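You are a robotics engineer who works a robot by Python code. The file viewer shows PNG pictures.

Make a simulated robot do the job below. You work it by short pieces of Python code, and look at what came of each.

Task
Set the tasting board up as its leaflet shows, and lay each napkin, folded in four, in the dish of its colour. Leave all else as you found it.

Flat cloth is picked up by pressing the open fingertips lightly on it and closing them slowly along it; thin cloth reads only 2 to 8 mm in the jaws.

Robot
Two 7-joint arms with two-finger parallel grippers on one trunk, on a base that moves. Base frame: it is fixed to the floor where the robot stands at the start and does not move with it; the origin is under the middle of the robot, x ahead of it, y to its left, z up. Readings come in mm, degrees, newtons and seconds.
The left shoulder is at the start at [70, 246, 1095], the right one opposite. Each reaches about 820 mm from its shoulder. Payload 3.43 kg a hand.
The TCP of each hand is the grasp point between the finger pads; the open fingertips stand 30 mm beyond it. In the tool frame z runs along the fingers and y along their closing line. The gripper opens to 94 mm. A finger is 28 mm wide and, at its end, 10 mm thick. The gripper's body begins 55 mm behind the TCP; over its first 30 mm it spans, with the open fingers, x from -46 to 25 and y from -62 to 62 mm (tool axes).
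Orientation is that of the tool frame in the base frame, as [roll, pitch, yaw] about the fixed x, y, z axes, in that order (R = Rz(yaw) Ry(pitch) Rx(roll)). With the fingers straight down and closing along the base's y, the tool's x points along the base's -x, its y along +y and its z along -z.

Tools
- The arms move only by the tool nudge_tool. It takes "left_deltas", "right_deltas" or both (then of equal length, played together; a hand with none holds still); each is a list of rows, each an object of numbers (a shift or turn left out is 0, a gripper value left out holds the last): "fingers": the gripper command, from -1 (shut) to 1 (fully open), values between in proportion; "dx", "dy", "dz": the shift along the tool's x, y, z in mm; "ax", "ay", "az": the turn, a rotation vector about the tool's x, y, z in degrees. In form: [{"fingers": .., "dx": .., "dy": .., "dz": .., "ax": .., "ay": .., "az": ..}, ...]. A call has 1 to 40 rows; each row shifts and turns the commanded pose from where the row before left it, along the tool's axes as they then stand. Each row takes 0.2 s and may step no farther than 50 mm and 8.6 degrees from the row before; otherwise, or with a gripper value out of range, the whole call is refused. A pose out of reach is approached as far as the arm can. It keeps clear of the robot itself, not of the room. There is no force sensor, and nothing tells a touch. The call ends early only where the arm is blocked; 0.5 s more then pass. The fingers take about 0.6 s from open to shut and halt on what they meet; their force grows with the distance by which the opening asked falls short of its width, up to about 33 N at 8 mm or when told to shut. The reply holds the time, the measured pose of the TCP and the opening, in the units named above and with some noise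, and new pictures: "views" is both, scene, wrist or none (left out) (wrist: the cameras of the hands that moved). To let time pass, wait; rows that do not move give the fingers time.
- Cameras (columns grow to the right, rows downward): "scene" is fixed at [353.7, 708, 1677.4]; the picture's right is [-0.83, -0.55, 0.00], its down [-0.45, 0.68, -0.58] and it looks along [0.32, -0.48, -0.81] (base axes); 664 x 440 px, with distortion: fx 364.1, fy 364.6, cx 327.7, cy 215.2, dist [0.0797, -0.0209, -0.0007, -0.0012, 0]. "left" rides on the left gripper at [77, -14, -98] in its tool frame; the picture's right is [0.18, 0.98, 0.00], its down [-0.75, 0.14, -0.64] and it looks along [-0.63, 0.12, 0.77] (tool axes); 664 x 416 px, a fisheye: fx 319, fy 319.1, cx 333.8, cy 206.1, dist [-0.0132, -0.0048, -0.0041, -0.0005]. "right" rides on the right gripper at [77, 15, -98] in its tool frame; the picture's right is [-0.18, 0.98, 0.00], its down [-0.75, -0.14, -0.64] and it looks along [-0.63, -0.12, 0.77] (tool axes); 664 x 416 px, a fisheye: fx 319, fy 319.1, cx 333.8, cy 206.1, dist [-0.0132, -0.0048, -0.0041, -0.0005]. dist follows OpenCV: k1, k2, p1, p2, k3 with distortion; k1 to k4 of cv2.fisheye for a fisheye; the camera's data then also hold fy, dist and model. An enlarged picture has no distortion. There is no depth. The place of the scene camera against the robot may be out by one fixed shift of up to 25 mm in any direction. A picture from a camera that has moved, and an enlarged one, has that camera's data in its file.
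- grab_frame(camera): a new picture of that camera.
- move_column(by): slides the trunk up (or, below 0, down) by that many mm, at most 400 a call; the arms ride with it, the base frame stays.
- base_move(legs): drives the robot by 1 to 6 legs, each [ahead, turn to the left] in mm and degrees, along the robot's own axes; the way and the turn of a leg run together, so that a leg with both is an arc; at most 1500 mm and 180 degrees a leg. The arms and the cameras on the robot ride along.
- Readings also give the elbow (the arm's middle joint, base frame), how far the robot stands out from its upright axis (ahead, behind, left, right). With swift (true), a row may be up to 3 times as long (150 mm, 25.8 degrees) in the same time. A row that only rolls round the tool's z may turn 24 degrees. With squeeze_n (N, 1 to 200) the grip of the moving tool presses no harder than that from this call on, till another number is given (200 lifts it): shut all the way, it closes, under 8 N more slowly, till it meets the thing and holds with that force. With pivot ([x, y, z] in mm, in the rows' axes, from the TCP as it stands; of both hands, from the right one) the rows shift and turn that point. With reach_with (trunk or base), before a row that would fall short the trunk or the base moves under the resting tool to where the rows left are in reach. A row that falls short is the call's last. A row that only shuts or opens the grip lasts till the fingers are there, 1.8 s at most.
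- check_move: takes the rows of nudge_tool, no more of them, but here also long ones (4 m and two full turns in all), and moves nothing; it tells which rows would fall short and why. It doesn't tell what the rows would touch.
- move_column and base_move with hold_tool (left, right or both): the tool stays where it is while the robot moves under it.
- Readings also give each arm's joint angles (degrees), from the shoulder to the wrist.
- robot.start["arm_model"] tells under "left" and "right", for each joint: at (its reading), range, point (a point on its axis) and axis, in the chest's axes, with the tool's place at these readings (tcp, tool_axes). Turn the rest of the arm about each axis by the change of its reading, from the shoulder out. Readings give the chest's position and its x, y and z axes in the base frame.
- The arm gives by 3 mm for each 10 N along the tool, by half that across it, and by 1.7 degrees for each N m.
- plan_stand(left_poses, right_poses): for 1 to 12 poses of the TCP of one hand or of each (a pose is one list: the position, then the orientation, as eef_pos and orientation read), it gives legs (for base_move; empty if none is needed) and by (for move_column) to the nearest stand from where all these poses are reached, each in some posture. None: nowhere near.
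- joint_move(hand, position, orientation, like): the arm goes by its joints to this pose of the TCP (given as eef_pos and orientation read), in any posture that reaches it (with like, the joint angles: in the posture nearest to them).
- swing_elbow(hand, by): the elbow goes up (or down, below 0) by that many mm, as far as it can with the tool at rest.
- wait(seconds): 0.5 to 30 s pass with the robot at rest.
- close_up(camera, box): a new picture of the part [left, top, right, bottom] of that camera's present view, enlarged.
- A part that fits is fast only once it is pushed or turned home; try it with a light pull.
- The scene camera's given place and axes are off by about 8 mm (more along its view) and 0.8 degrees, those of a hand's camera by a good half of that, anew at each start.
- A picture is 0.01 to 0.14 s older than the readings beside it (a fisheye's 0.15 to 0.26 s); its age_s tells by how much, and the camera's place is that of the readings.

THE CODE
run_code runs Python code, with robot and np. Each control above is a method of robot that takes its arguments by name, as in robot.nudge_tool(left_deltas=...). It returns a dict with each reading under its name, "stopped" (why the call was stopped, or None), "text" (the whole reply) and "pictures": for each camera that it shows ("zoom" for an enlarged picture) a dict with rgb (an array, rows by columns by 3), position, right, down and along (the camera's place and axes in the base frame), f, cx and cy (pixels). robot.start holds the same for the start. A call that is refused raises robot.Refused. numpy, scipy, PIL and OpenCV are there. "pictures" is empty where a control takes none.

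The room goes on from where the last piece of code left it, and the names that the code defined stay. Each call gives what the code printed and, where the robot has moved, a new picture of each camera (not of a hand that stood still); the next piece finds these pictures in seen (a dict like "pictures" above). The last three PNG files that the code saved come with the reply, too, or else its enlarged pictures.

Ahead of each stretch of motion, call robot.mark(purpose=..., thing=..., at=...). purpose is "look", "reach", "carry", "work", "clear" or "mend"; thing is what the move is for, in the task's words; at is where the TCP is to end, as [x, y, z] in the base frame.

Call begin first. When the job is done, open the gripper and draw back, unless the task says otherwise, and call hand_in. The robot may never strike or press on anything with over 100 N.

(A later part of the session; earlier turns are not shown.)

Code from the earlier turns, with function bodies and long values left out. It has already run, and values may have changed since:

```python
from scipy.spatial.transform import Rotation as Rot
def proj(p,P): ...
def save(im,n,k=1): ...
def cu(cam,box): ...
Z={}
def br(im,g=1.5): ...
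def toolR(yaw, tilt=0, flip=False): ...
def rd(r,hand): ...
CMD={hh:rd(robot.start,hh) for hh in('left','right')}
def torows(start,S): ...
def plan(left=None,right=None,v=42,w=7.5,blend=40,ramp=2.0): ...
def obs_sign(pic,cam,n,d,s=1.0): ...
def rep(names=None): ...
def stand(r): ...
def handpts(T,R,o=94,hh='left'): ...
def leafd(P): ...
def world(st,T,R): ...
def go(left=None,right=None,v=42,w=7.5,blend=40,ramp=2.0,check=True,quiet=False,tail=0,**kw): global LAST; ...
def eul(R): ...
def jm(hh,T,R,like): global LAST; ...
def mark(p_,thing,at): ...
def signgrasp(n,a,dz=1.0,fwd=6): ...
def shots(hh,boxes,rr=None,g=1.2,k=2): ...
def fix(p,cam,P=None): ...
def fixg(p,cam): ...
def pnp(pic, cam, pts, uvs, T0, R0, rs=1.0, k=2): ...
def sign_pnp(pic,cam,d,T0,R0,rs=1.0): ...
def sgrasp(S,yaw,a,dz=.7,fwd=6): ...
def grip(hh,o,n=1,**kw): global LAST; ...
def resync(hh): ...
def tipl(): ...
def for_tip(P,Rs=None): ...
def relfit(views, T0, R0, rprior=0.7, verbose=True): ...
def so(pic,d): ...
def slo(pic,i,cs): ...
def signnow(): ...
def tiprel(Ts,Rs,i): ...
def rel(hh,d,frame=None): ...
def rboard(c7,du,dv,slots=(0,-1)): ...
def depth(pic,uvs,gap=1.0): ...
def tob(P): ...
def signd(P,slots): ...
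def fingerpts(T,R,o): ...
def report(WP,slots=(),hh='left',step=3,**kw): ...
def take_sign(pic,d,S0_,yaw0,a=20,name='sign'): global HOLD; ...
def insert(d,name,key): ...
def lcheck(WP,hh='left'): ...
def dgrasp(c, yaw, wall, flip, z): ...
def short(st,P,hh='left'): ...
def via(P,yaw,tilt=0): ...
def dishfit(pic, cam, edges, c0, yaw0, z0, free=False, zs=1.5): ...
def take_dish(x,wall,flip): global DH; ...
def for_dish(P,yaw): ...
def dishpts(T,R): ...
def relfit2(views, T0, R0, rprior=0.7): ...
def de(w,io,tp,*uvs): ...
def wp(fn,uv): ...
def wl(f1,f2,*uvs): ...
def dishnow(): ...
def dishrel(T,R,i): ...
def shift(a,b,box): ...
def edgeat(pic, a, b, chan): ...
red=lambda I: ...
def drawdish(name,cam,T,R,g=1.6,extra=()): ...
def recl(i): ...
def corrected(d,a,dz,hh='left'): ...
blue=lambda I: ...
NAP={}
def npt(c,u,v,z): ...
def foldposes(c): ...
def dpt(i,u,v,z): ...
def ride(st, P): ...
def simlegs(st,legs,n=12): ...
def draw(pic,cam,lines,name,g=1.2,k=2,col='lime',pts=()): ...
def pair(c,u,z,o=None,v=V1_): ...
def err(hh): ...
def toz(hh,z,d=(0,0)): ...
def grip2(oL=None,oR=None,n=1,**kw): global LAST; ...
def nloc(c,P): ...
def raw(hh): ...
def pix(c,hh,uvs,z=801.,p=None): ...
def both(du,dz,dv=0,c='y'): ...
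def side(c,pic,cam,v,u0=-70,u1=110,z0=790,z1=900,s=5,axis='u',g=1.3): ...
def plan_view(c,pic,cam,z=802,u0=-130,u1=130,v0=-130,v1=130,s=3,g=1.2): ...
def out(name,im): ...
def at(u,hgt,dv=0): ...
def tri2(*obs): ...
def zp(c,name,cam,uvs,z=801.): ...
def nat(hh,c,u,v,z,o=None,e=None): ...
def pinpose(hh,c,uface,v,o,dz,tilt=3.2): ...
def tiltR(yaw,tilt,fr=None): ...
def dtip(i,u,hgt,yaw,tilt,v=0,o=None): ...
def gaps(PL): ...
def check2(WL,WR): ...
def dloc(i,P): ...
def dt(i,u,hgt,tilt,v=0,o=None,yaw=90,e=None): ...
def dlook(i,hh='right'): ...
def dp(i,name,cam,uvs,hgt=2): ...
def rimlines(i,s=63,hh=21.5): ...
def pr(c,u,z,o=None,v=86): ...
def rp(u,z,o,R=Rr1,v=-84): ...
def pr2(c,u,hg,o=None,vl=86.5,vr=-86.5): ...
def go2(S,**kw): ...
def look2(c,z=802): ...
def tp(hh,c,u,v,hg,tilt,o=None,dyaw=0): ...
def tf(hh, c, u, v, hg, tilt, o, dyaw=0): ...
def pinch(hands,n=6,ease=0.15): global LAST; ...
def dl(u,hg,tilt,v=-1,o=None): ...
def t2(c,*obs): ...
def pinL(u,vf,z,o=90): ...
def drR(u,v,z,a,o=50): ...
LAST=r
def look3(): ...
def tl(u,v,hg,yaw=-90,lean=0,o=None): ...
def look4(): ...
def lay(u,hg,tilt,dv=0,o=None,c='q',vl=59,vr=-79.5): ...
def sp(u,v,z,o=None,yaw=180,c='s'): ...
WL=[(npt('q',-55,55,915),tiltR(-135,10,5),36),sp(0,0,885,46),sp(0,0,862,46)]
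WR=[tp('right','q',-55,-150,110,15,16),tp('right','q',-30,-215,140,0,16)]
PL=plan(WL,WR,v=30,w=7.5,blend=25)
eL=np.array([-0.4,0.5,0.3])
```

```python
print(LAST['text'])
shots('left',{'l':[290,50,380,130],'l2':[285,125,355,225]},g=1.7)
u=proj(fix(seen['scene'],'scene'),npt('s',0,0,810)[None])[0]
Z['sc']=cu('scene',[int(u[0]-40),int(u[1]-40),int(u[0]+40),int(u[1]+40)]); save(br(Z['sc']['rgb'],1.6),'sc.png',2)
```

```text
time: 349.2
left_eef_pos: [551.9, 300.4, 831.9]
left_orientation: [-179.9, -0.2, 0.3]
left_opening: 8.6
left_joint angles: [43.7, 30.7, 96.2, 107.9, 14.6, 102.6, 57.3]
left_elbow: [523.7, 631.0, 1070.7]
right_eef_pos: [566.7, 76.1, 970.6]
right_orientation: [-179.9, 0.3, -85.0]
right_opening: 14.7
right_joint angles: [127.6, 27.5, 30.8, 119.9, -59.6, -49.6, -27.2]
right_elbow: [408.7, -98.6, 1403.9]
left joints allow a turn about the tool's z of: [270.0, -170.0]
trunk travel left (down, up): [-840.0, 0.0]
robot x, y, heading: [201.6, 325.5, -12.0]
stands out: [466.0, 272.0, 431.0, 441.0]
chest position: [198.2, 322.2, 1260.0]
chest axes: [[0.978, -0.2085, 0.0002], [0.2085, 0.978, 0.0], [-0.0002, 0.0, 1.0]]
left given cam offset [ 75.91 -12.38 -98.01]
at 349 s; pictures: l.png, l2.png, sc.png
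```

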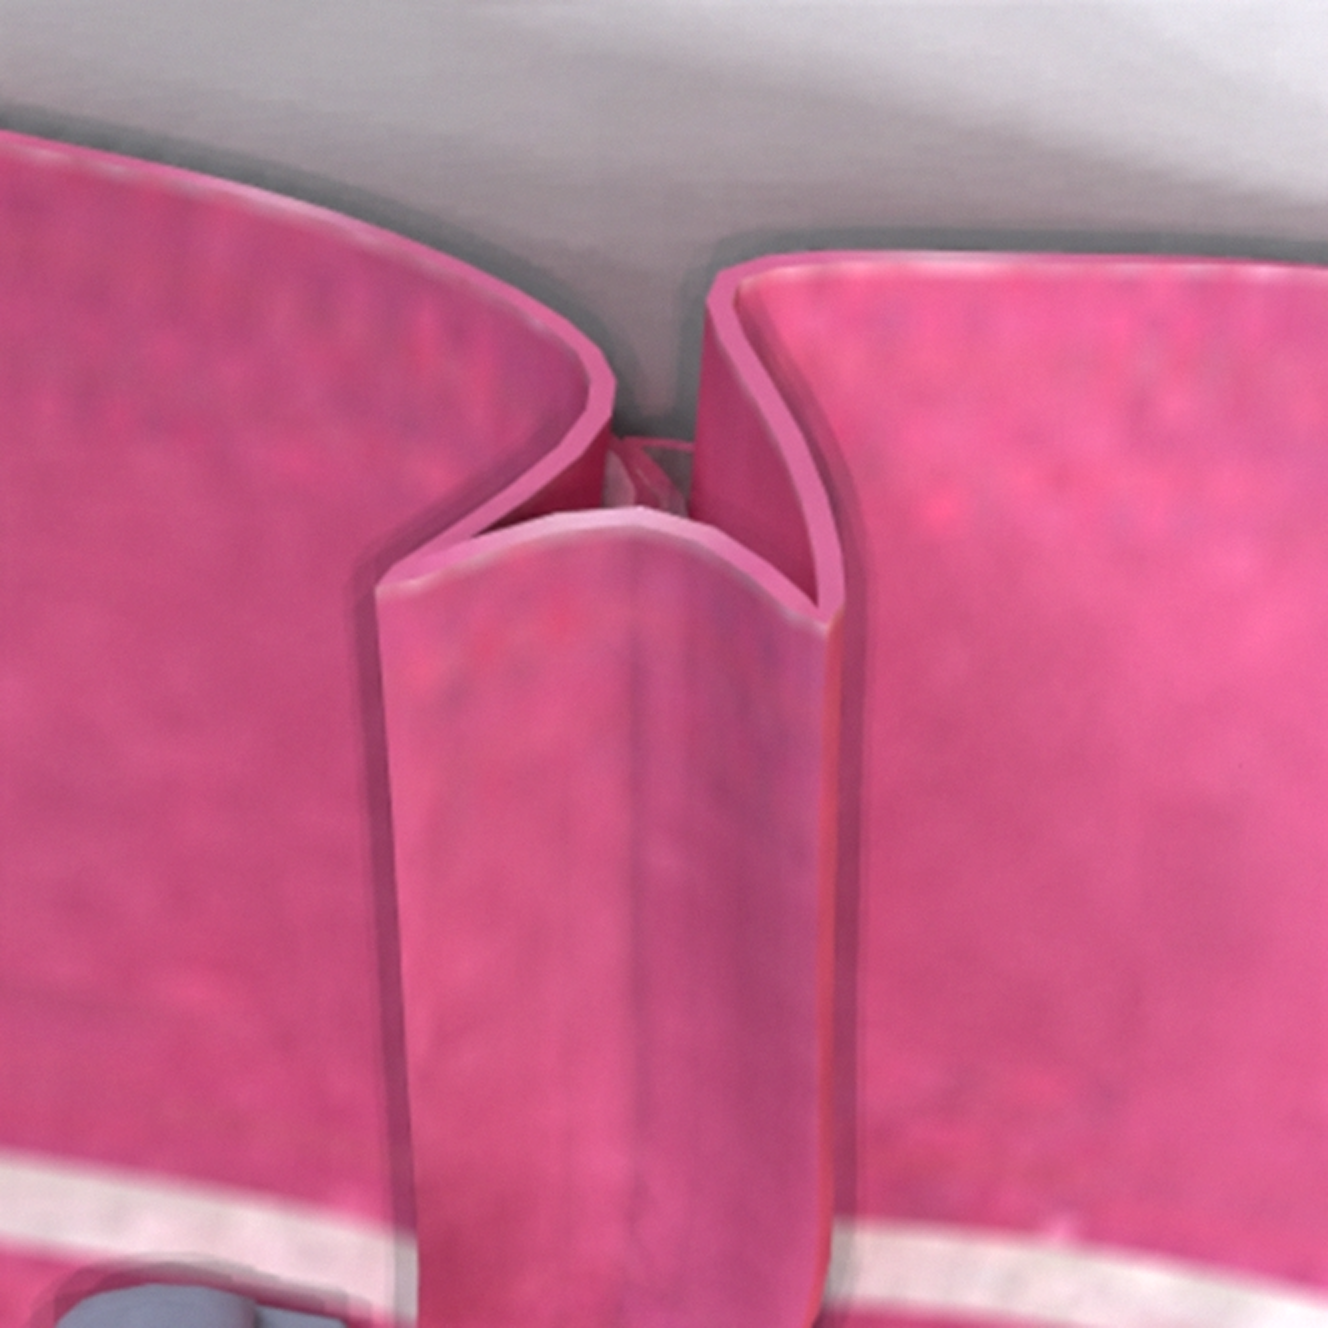

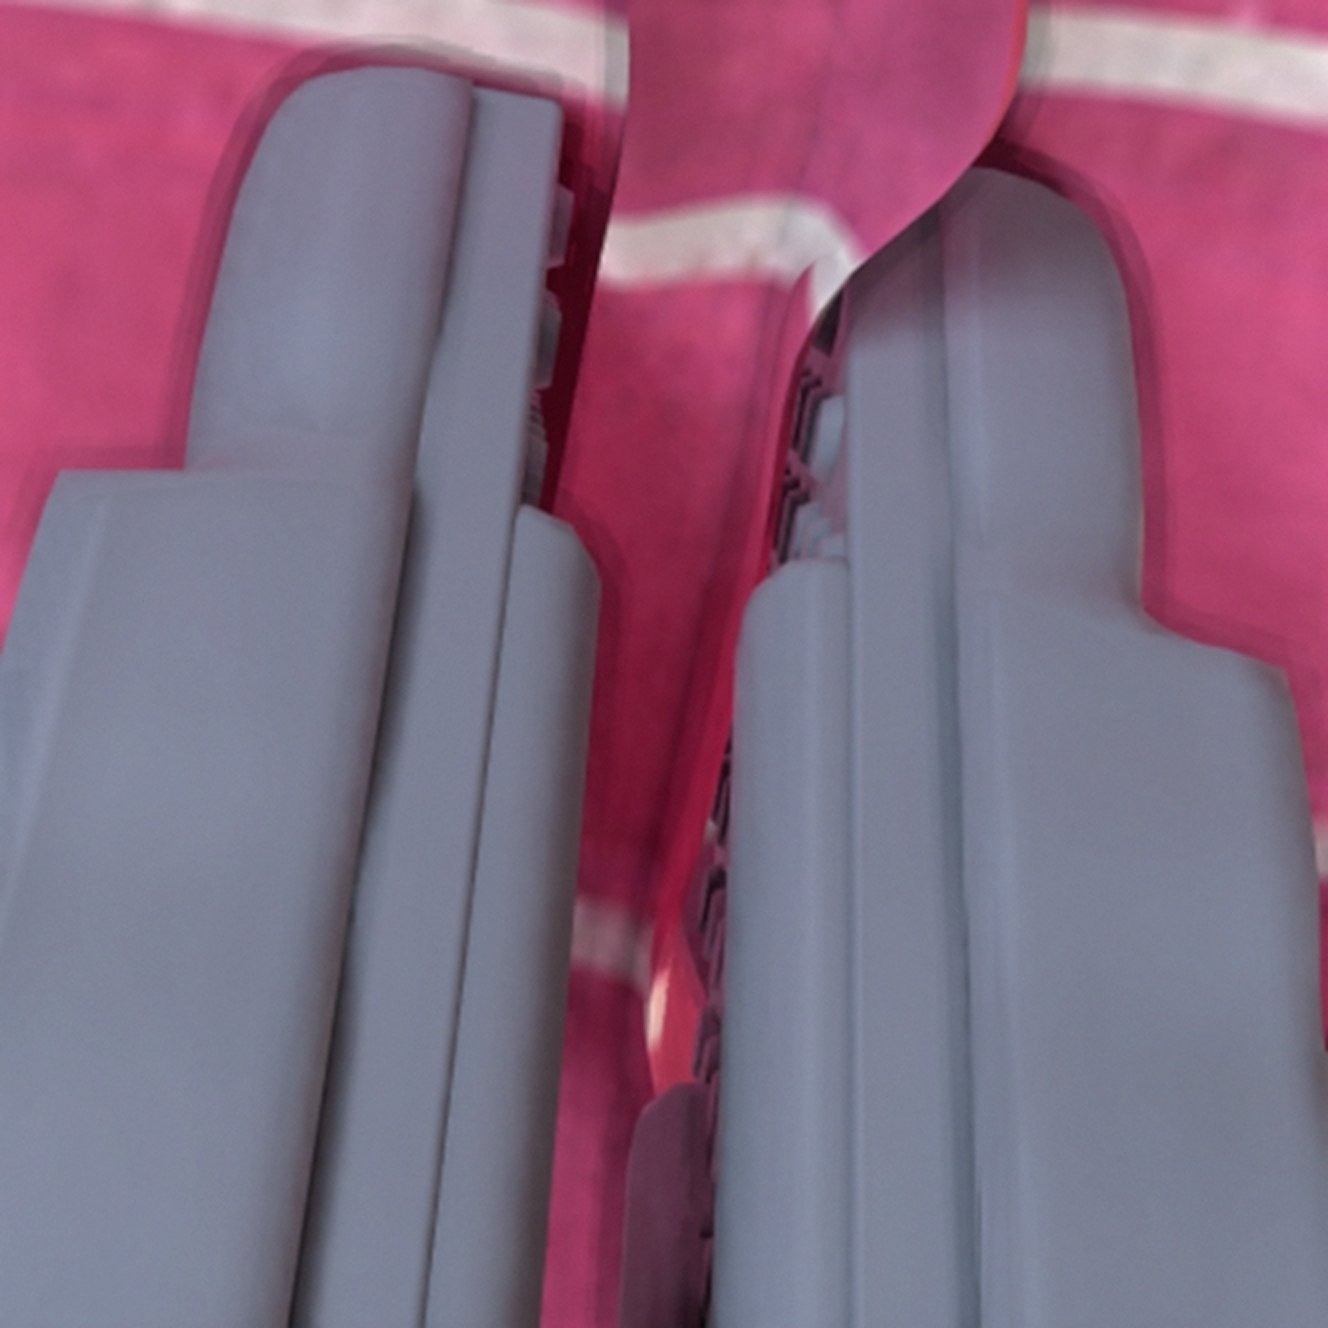

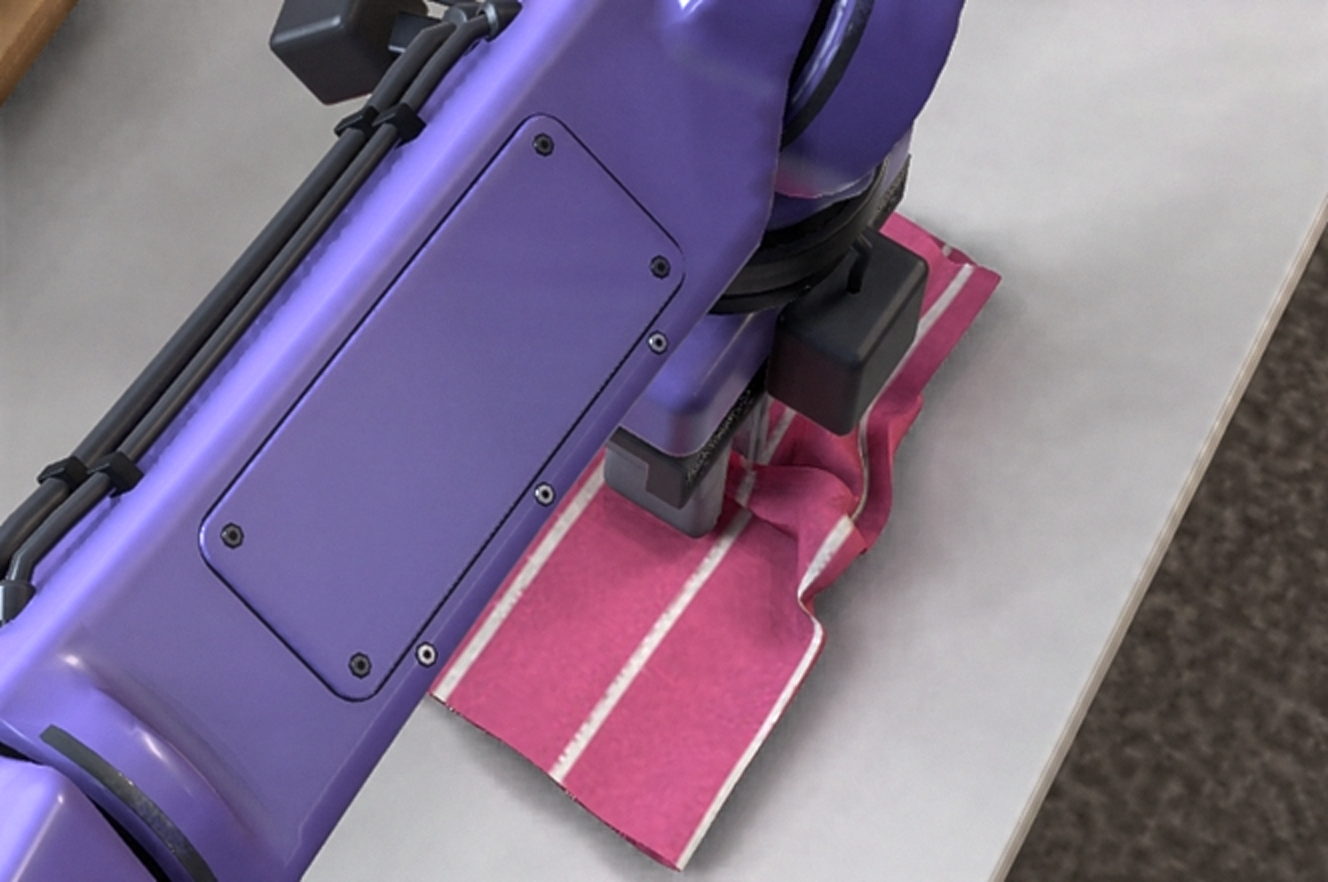

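```python
for k in range(2):
    r=robot.wait(seconds=2.5); LAST=r; print(r['time'],r['left_opening'],r['left_eef_pos'])
    if r['left_opening']<5: break
```

```text
351.7 8.6 [551.9, 300.4, 831.9]
354.2 8.6 [551.9, 300.4, 831.9]
at 354 s; pictures: scene
```

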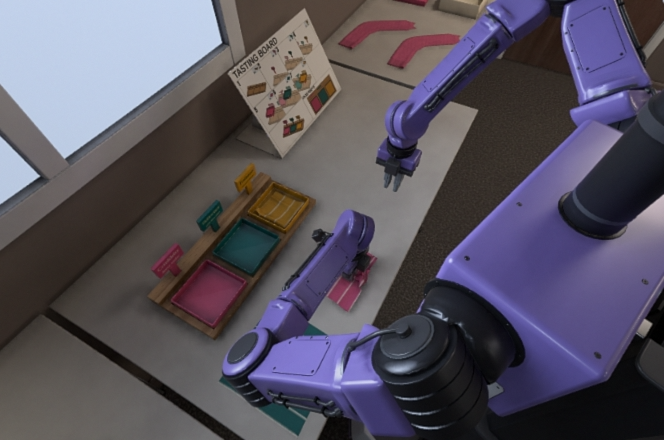

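```python
shots('left',{'l':[260,40,400,200]},g=1.6)
a=side('s',Z['l'],'left',9,u0=-40,u1=40,z0=792,z1=845,s=8,axis='v',g=1.6)
b=side('s',Z['l'],'left',43,u0=-40,u1=40,z0=792,z1=845,s=8,axis='v',g=1.6)
out('sd',np.hstack([a,b]))
print(nloc('s',rd(LAST,'left')[0]))
```

```text
left given cam offset [ 75.91 -12.38 -98.01]
[ -4.78   2.47 831.9 ]
at 354 s; pictures: l.png, sd.png
```

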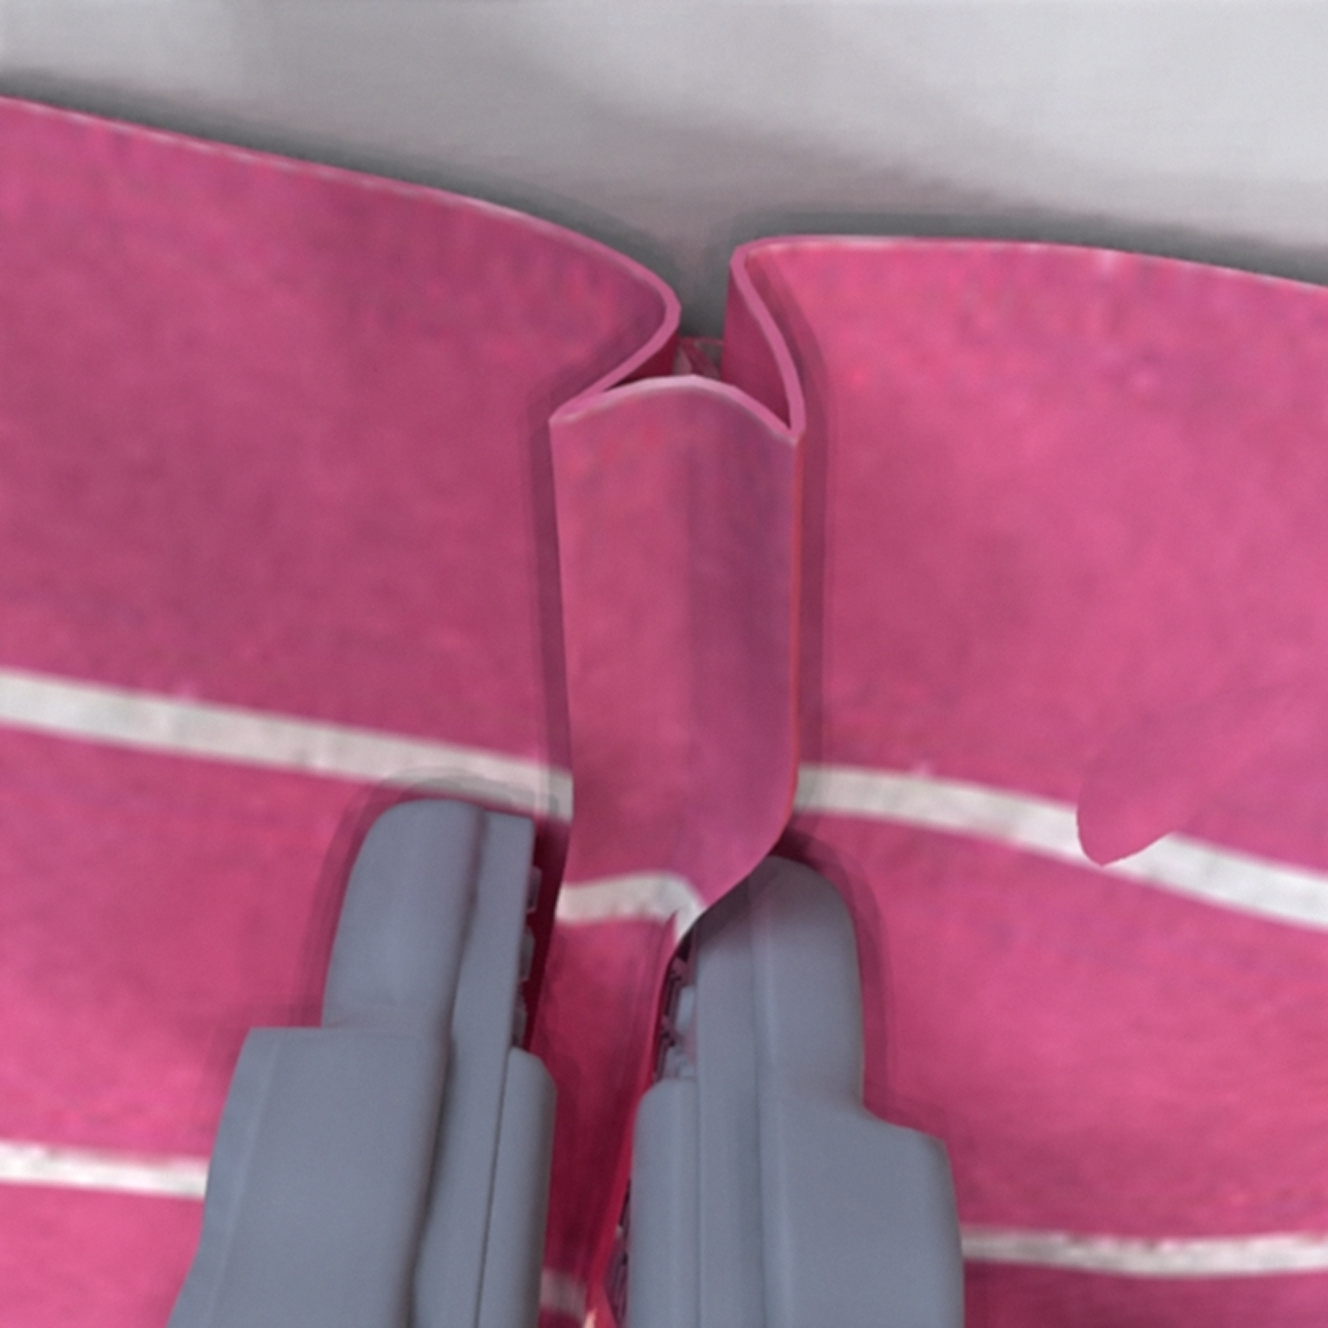

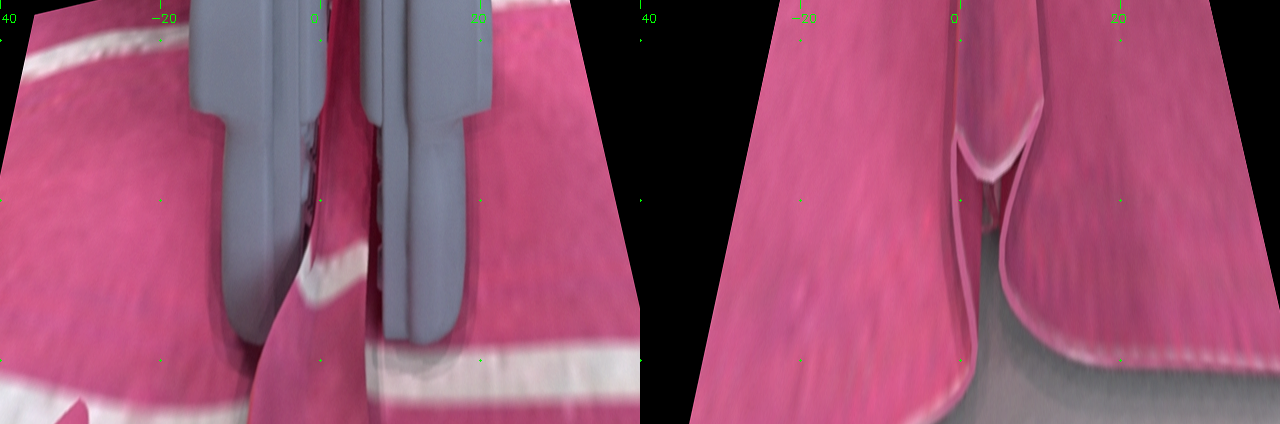

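```python
eL=np.array([-0.8,0.8,0.3])
u0,v0=-4.4,2.4
mark('mend','pink napkin',sp(u0,v0+3,830)[0])
go([sp(u0,v0,835.5,11),sp(u0,v0+3,835.5,18)],v=3,blend=0,tail=1)
go([sp(u0,v0+3,828.6,18)],v=4,blend=0)
pinch(['left'],n=2,ease=0.7)
print(nloc('s',rd(LAST,'left')[0]))
shots('left',{'l':[260,40,400,200]},g=1.6)
```

```text
6 rows
None t 361.0 base [201.6, 325.5, -12.0] chest [198.6, 322.0, 1260.2]
  left [553.7 303.  835.3] [-179.9, -0.1, 0.1] open 17.8 err [0.65 0.47 0.1 ] [ 0.1 -0.1 -0.4] q [ 44.  32.  96. 109.  15. 103.  57.] elbow [ 524.  632. 1074.]
  right [567.1  76.  970.5] [-180.0, 0.3, -85.0] open 14.7 err [-0.89 -0.52  0.3 ] [ 0.3   0.03 -0.  ] q [128.  28.  31. 120. -60. -50. -27.] elbow [ 409.  -99. 1404.]
4 rows
None t 362.2 base [201.6, 325.5, -12.0] chest [197.5, 321.3, 1259.6]
  left [552.7 302.1 831.6] [-179.9, -0.2, 0.1] open 17.8 err [-0.35 -0.43  3.3 ] [ 0.1 -0.2 -0.4] q [ 44.  31.  96. 108.  15. 102.  57.] elbow [ 523.  631. 1076.]
  right [566.6  76.  970.6] [-179.9, 0.3, -85.0] open 14.7 err [-1.39 -0.52  0.4 ] [ 0.31 -0.07 -0.  ] q [128.  28.  31. 120. -60. -50. -27.] elbow [ 409.  -99. 1404.]
None t 362.9 base [201.6, 325.5, -12.0] chest [197.5, 321.1, 1259.4]
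  left [552.6 301.7 831.6] [180.0, -0.2, 0.7] open 3.0 err [-0.45 -0.83  1.9 ] [ 0.  -0.2  0.2] q [ 44.  32.  96. 108.  15. 102.  58.] elbow [ 521.  632. 1071.]
  right [566.6  76.  970.5] [-179.9, 0.3, -85.0] open 14.7 err [-1.39 -0.52  0.3 ] [ 0.31 -0.07 -0.  ] q [128.  28.  31. 120. -60. -50. -27.] elbow [ 411.  -97. 1400.]
[ -4.07   3.76 831.6 ]
left given cam offset [ 76.33 -14.87 -98.63]
at 363 s; pictures: scene, left, l.png
```

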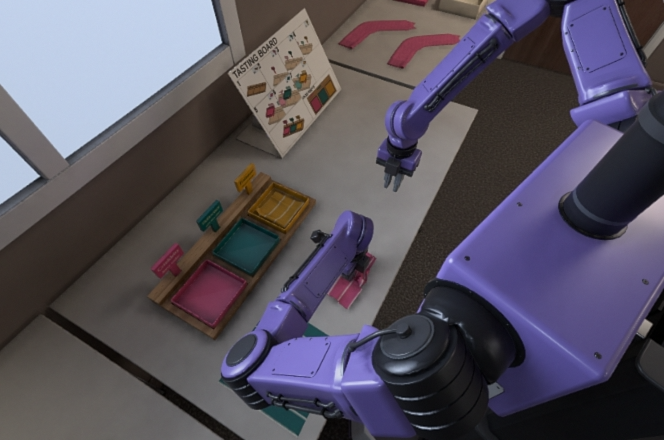

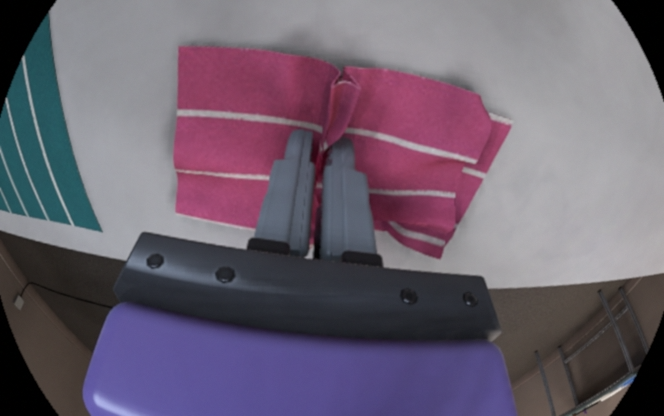

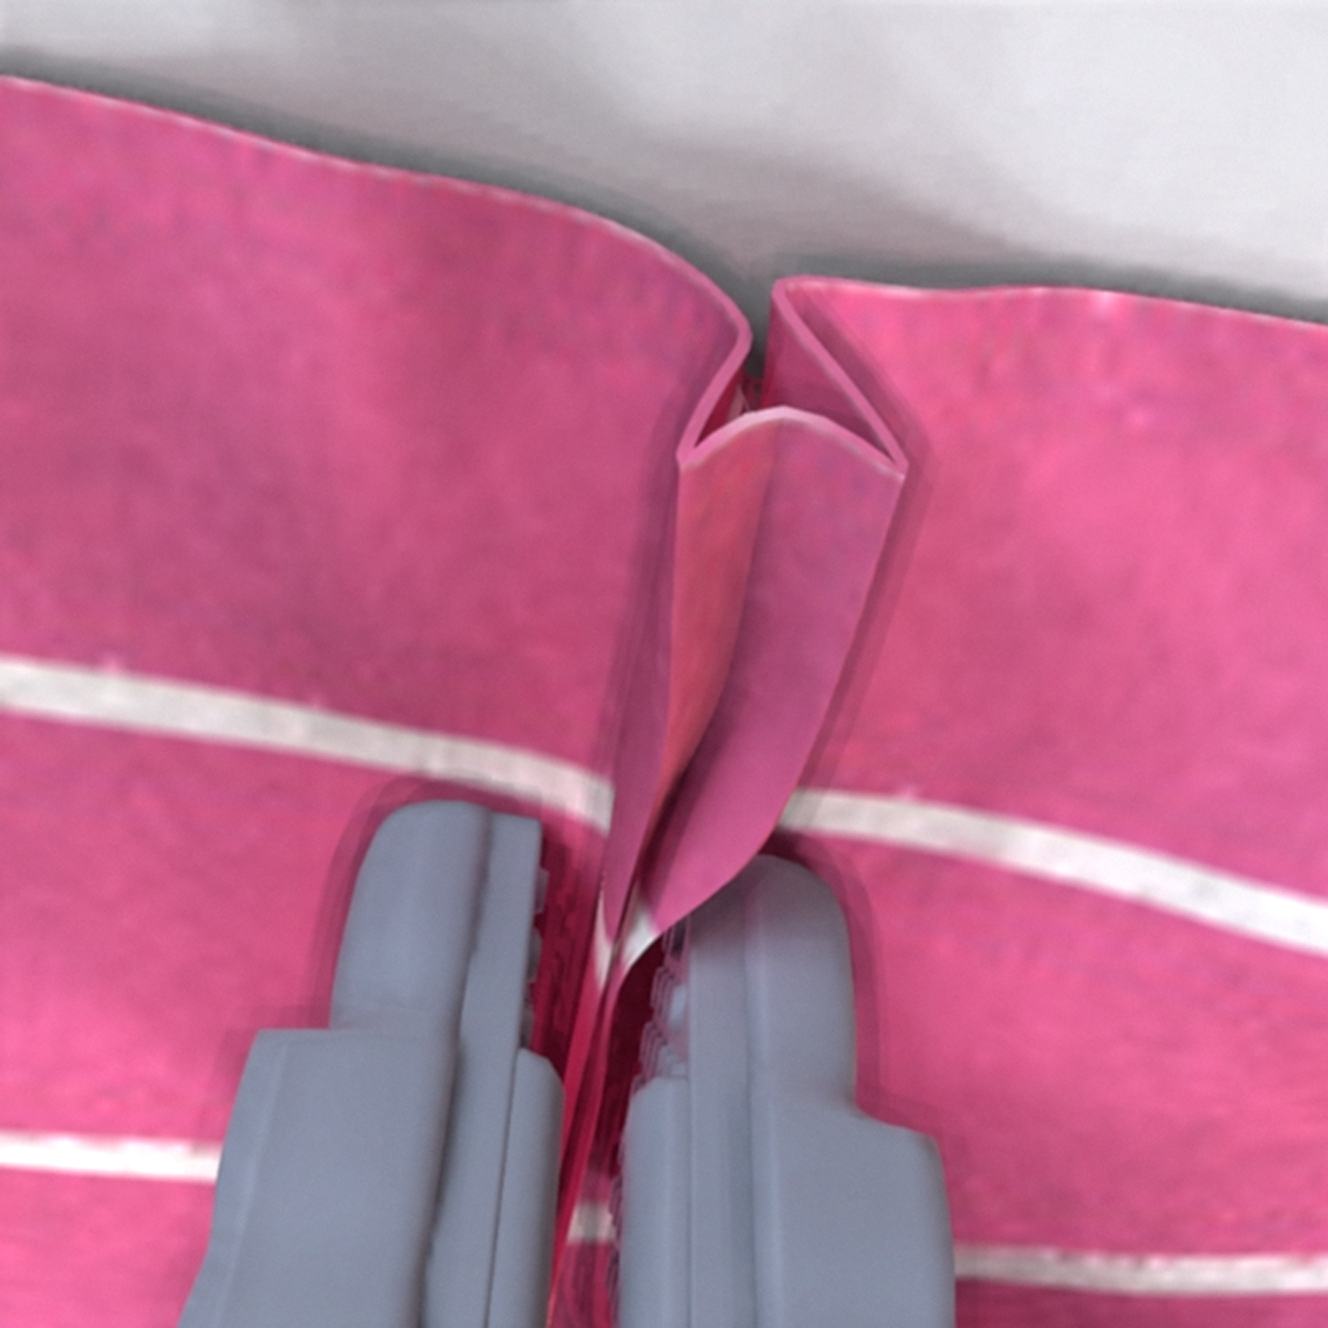

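```python
shots('left',{'l':[140,0,540,290]},g=1.5)
out('pv',plan_view('s',Z['l'],'left',802,u0=-70,u1=70,v0=-110,v1=110,s=5.5,g=1.4))
u=proj(fix(seen['scene'],'scene'),npt('s',0,0,810)[None])[0]
Z['sc']=cu('scene',[int(u[0]-40),int(u[1]-40),int(u[0]+40),int(u[1]+40)]); save(br(Z['sc']['rgb'],1.6),'sc.png',2)
```

```text
left given cam offset [ 76.33 -14.87 -98.63]
at 363 s; pictures: l.png, pv.png, sc.png
```

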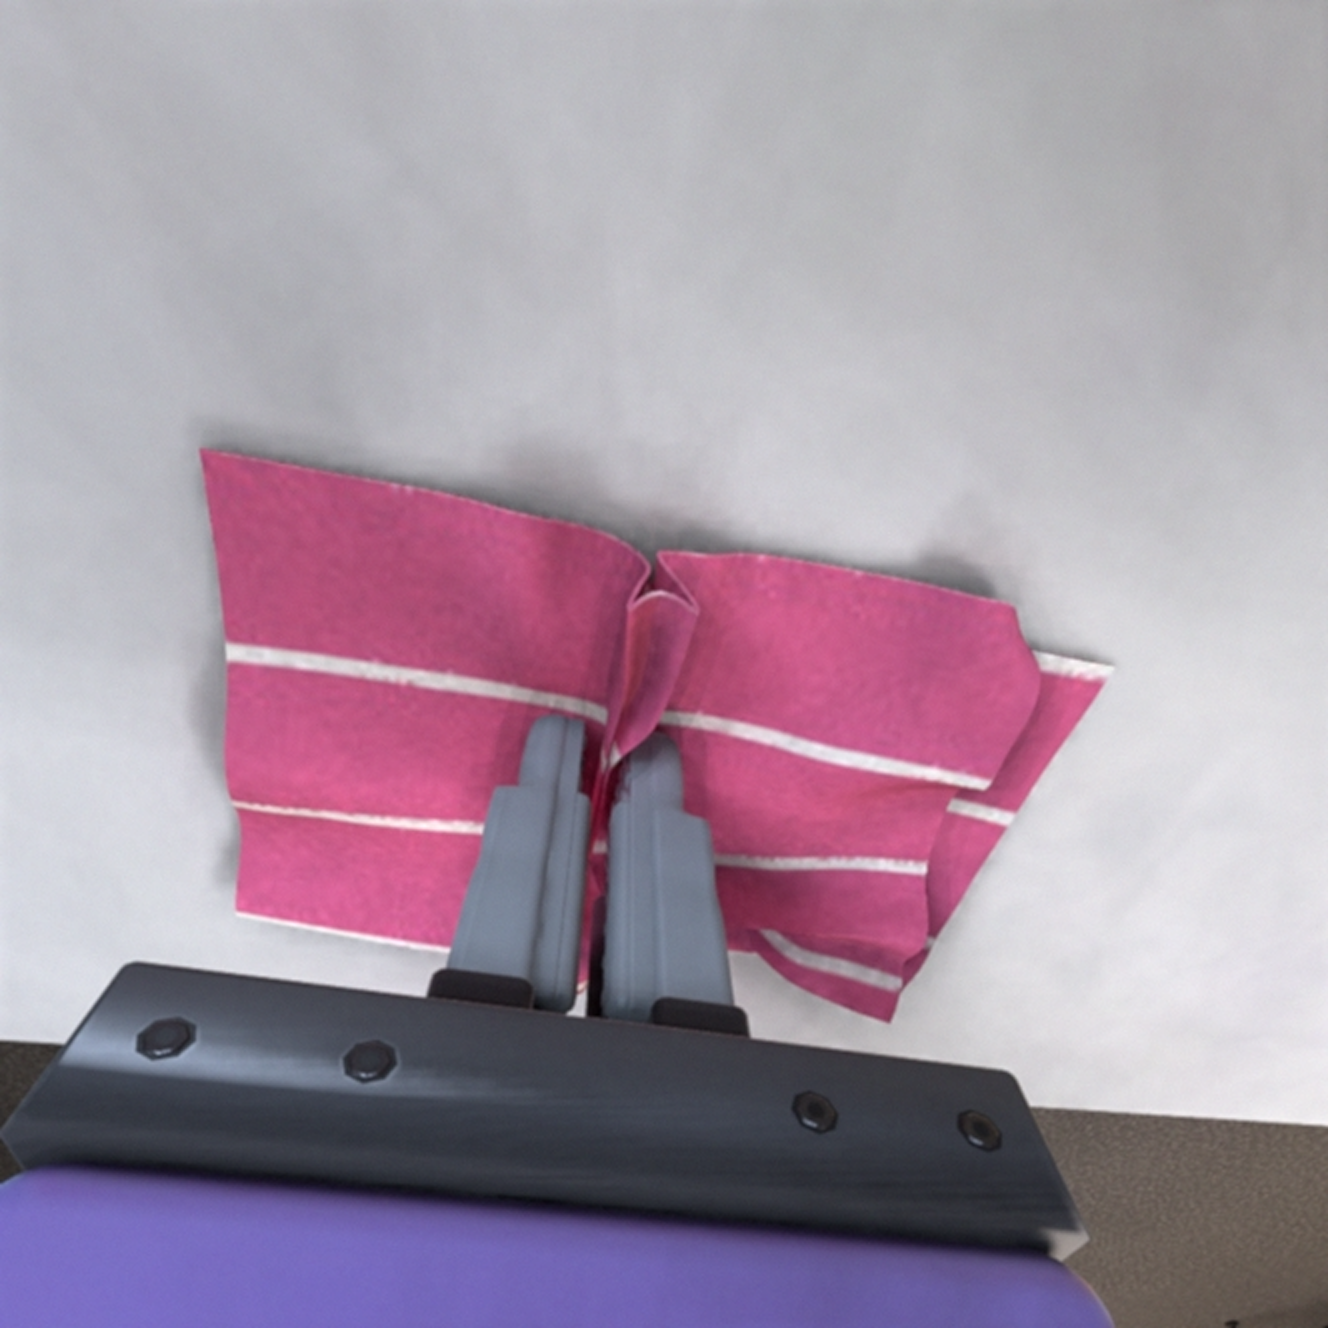

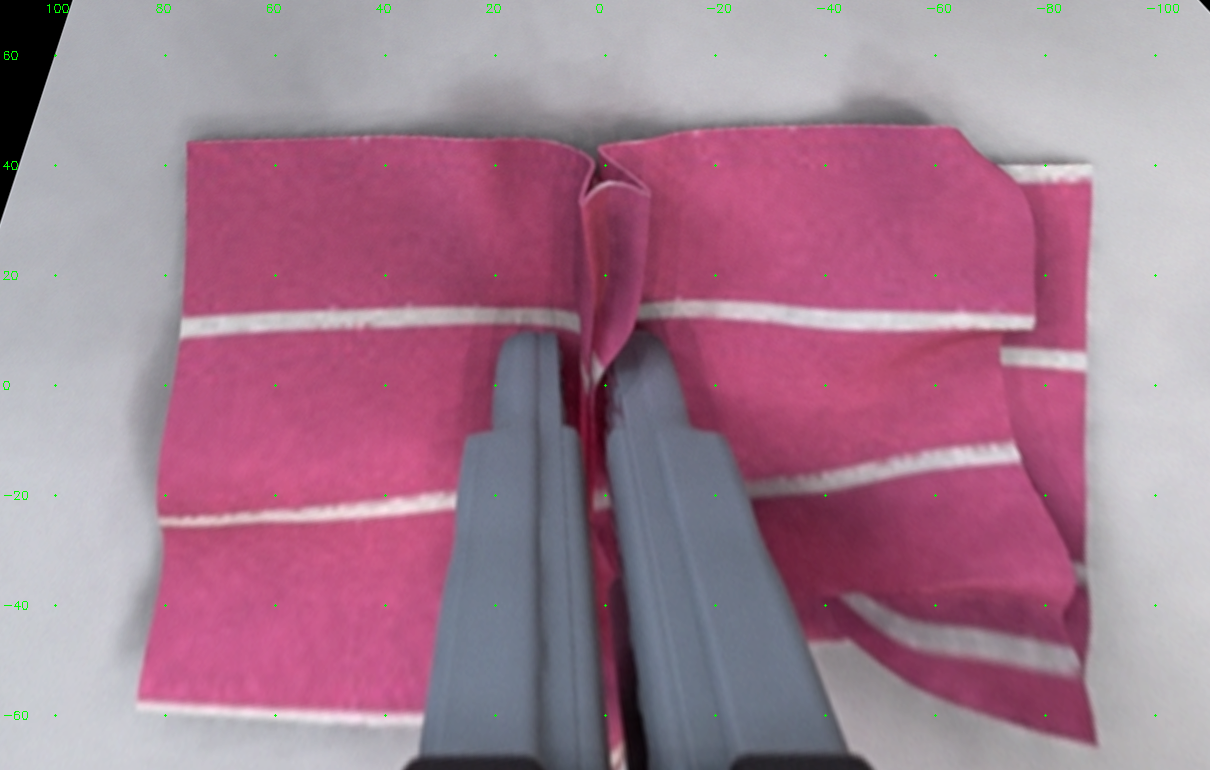

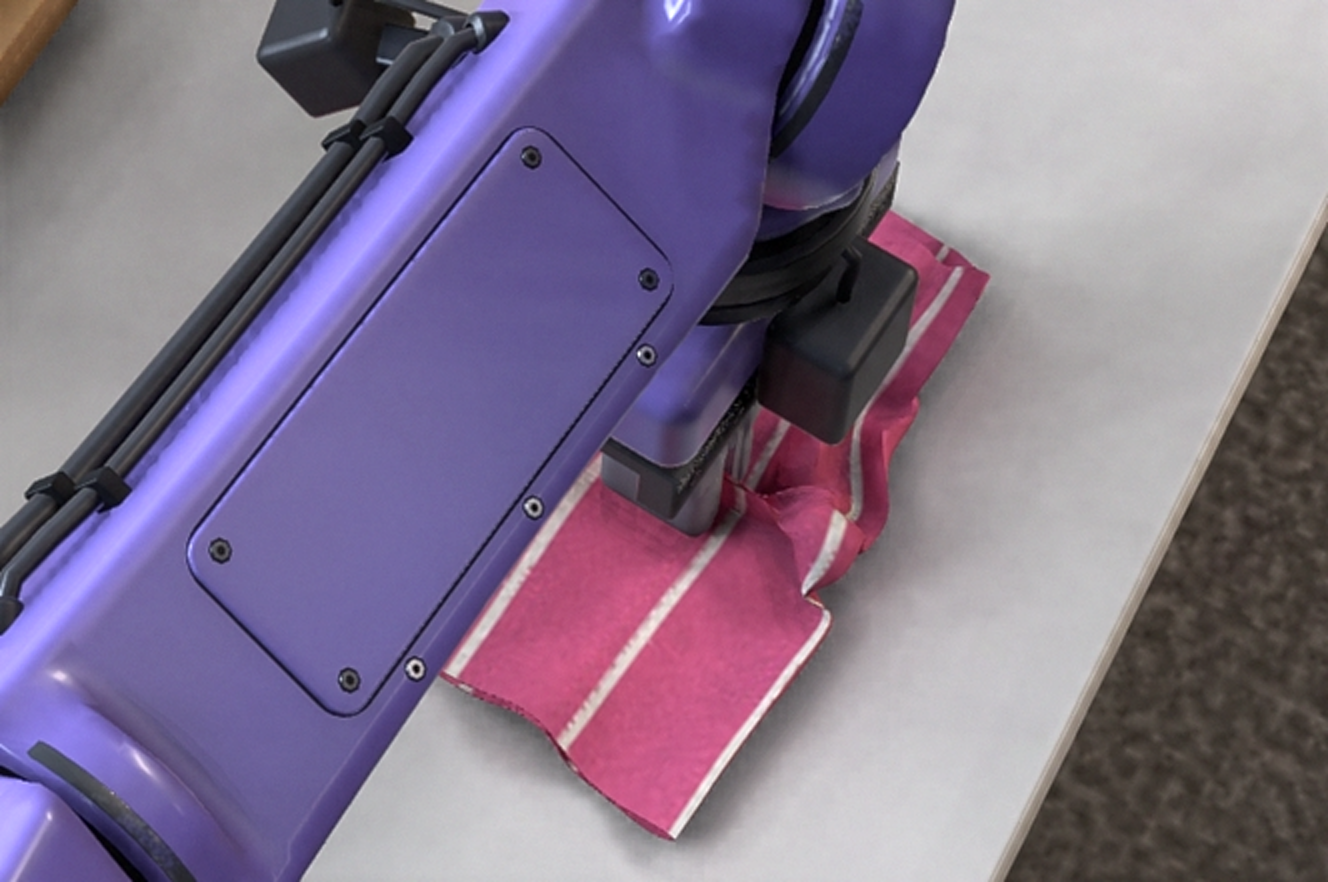

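```python
u0,v0=-4.2,4.0
mark('carry','pink napkin',sp(u0,v0,875)[0])
go([sp(u0,v0,875,0)],v=11,blend=0)
shots('left',{'l':[200,20,440,240]},g=1.5)
u=proj(fix(seen['scene'],'scene'),npt('s',0,0,825)[None])[0]
Z['sc']=cu('scene',[int(u[0]-40),int(u[1]-40),int(u[0]+40),int(u[1]+40)]); save(br(Z['sc']['rgb'],1.6),'sc.png',2)
```

```text
6 rows
None t 364.6 base [201.6, 325.5, -12.0] chest [197.7, 322.9, 1260.8]
  left [552.7 301.2 876.3] [-179.9, -0.1, 0.7] open 3.0 err [-0.57  0.07  1.6 ] [ 0.1 -0.1  0.2] q [ 48.  33.  97. 114.  17. 108.  58.] elbow [ 538.  636. 1089.]
  right [567.1  76.  970.5] [-180.0, 0.3, -85.0] open 14.7 err [-0.89 -0.52  0.3 ] [ 0.3   0.03 -0.  ] q [128.  28.  31. 120. -60. -50. -27.] elbow [ 411. -101. 1401.]
left given cam offset [ 76.25 -14.74 -97.94]
at 365 s; pictures: scene, left, l.png, sc.png
```

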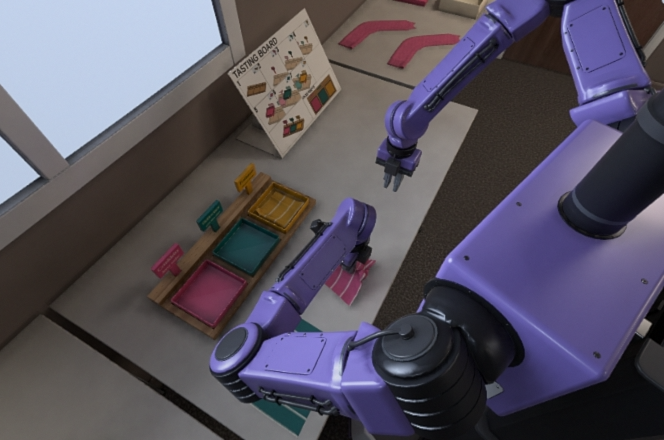

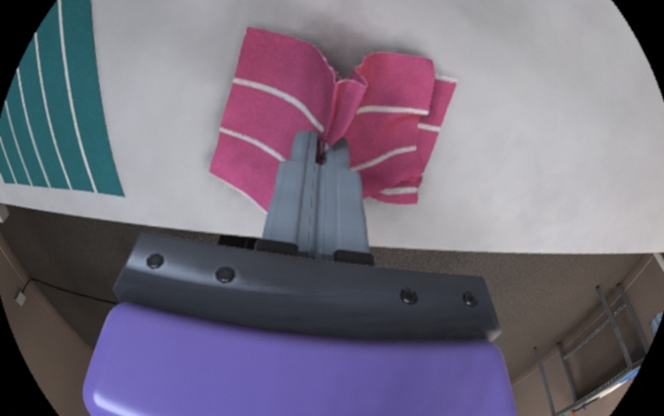

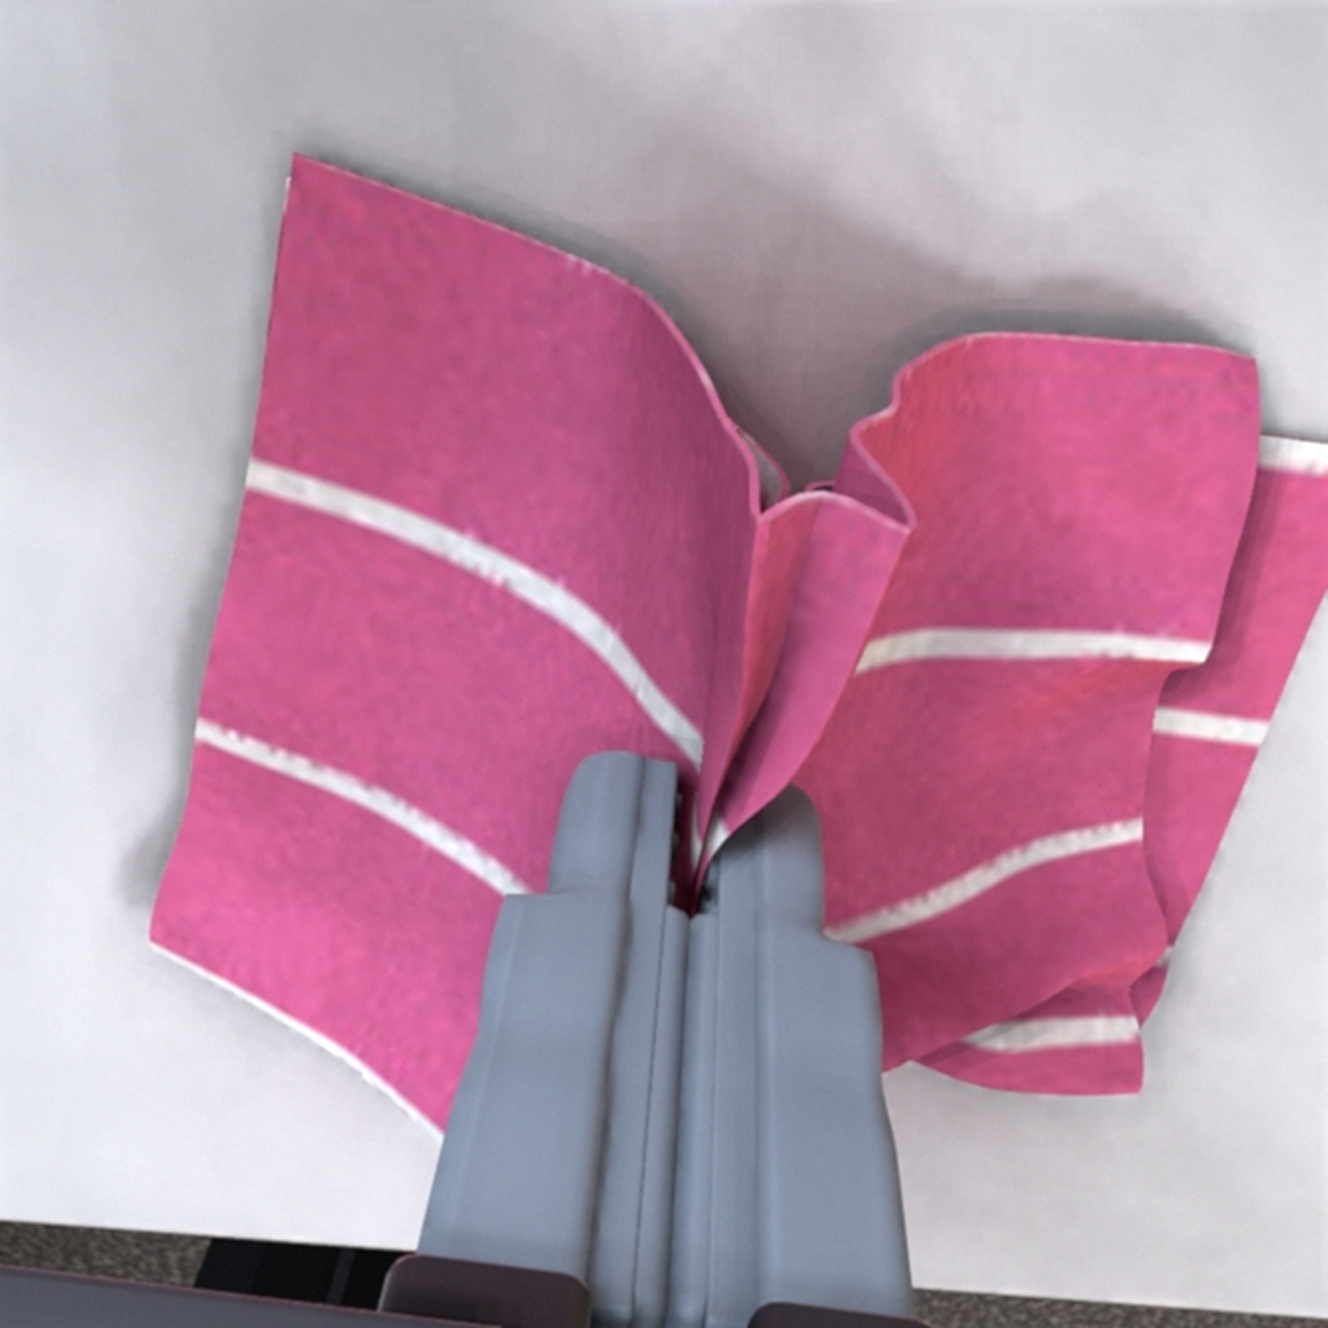

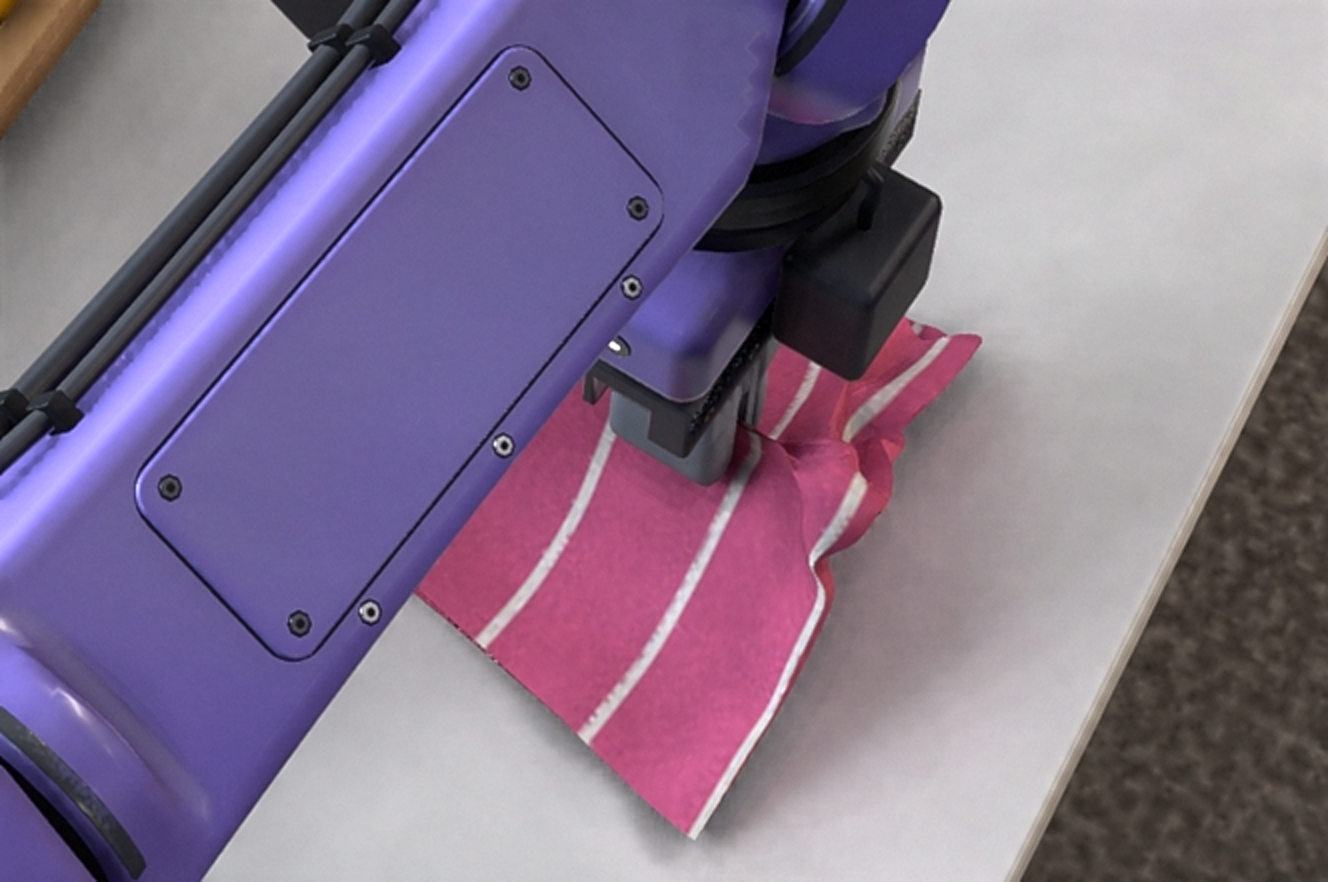

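```python
eL=np.array([-0.5,0.3,0.8])
def dl(u,hg,tilt,v=-4,o=None): return dt(1,u,hg,tilt,v,o,yaw=90,e=eL)
W=[sp(u0,v0,935,0),(npt('s',30,40,975),tiltR(155,5,5),0),(dpt(1,-60,-40,990),tiltR(105,20,5),0),dl(40,135,27,o=0)]
W2=[dl(69,114,29),dl(68,92,29),dl(64,82,29),dl(36,73,27),dl(-35,9,16),dl(-70,80,16)]
print(lcheck(W+W2))
report(W,(1,0),'left',v=30,w=7,blend=40,step=2)
for T,R,o in W2:
    H=np.vstack([handpts(T,R,0,'left'),fingerpts(T,R,3)]); print(np.round(T),round(signd(H,(1,0)),1))
```

```text
every row is in reach
17 every row is in reach
   [553. 301. 885.] leaf 443 low 855 signs 285.1
   [560. 309. 938.] leaf 462 low 908 signs 300.1
   [584. 335. 967.] leaf 468 low 936 signs 299.2
   [621. 372. 978.] leaf 466 low 946 signs 278.2
   [664. 413. 982.] leaf 464 low 949 signs 231.3
   [707. 455. 986.] leaf 466 low 953 signs 188.1
   [752. 494. 988.] leaf 470 low 954 signs 141.6
   [803. 524. 981.] leaf 464 low 948 signs 89.4
   [835. 540. 975.] leaf 461 low 943 signs 59.0
[863. 543. 953.] 23.1
[862. 543. 931.] 17.9
[858. 542. 921.] 21.9
[831. 540. 913.] 49.7
[765. 534. 851.] 96.6
[730. 531. 922.] 150.9
at 365 s; pictures: scene
```

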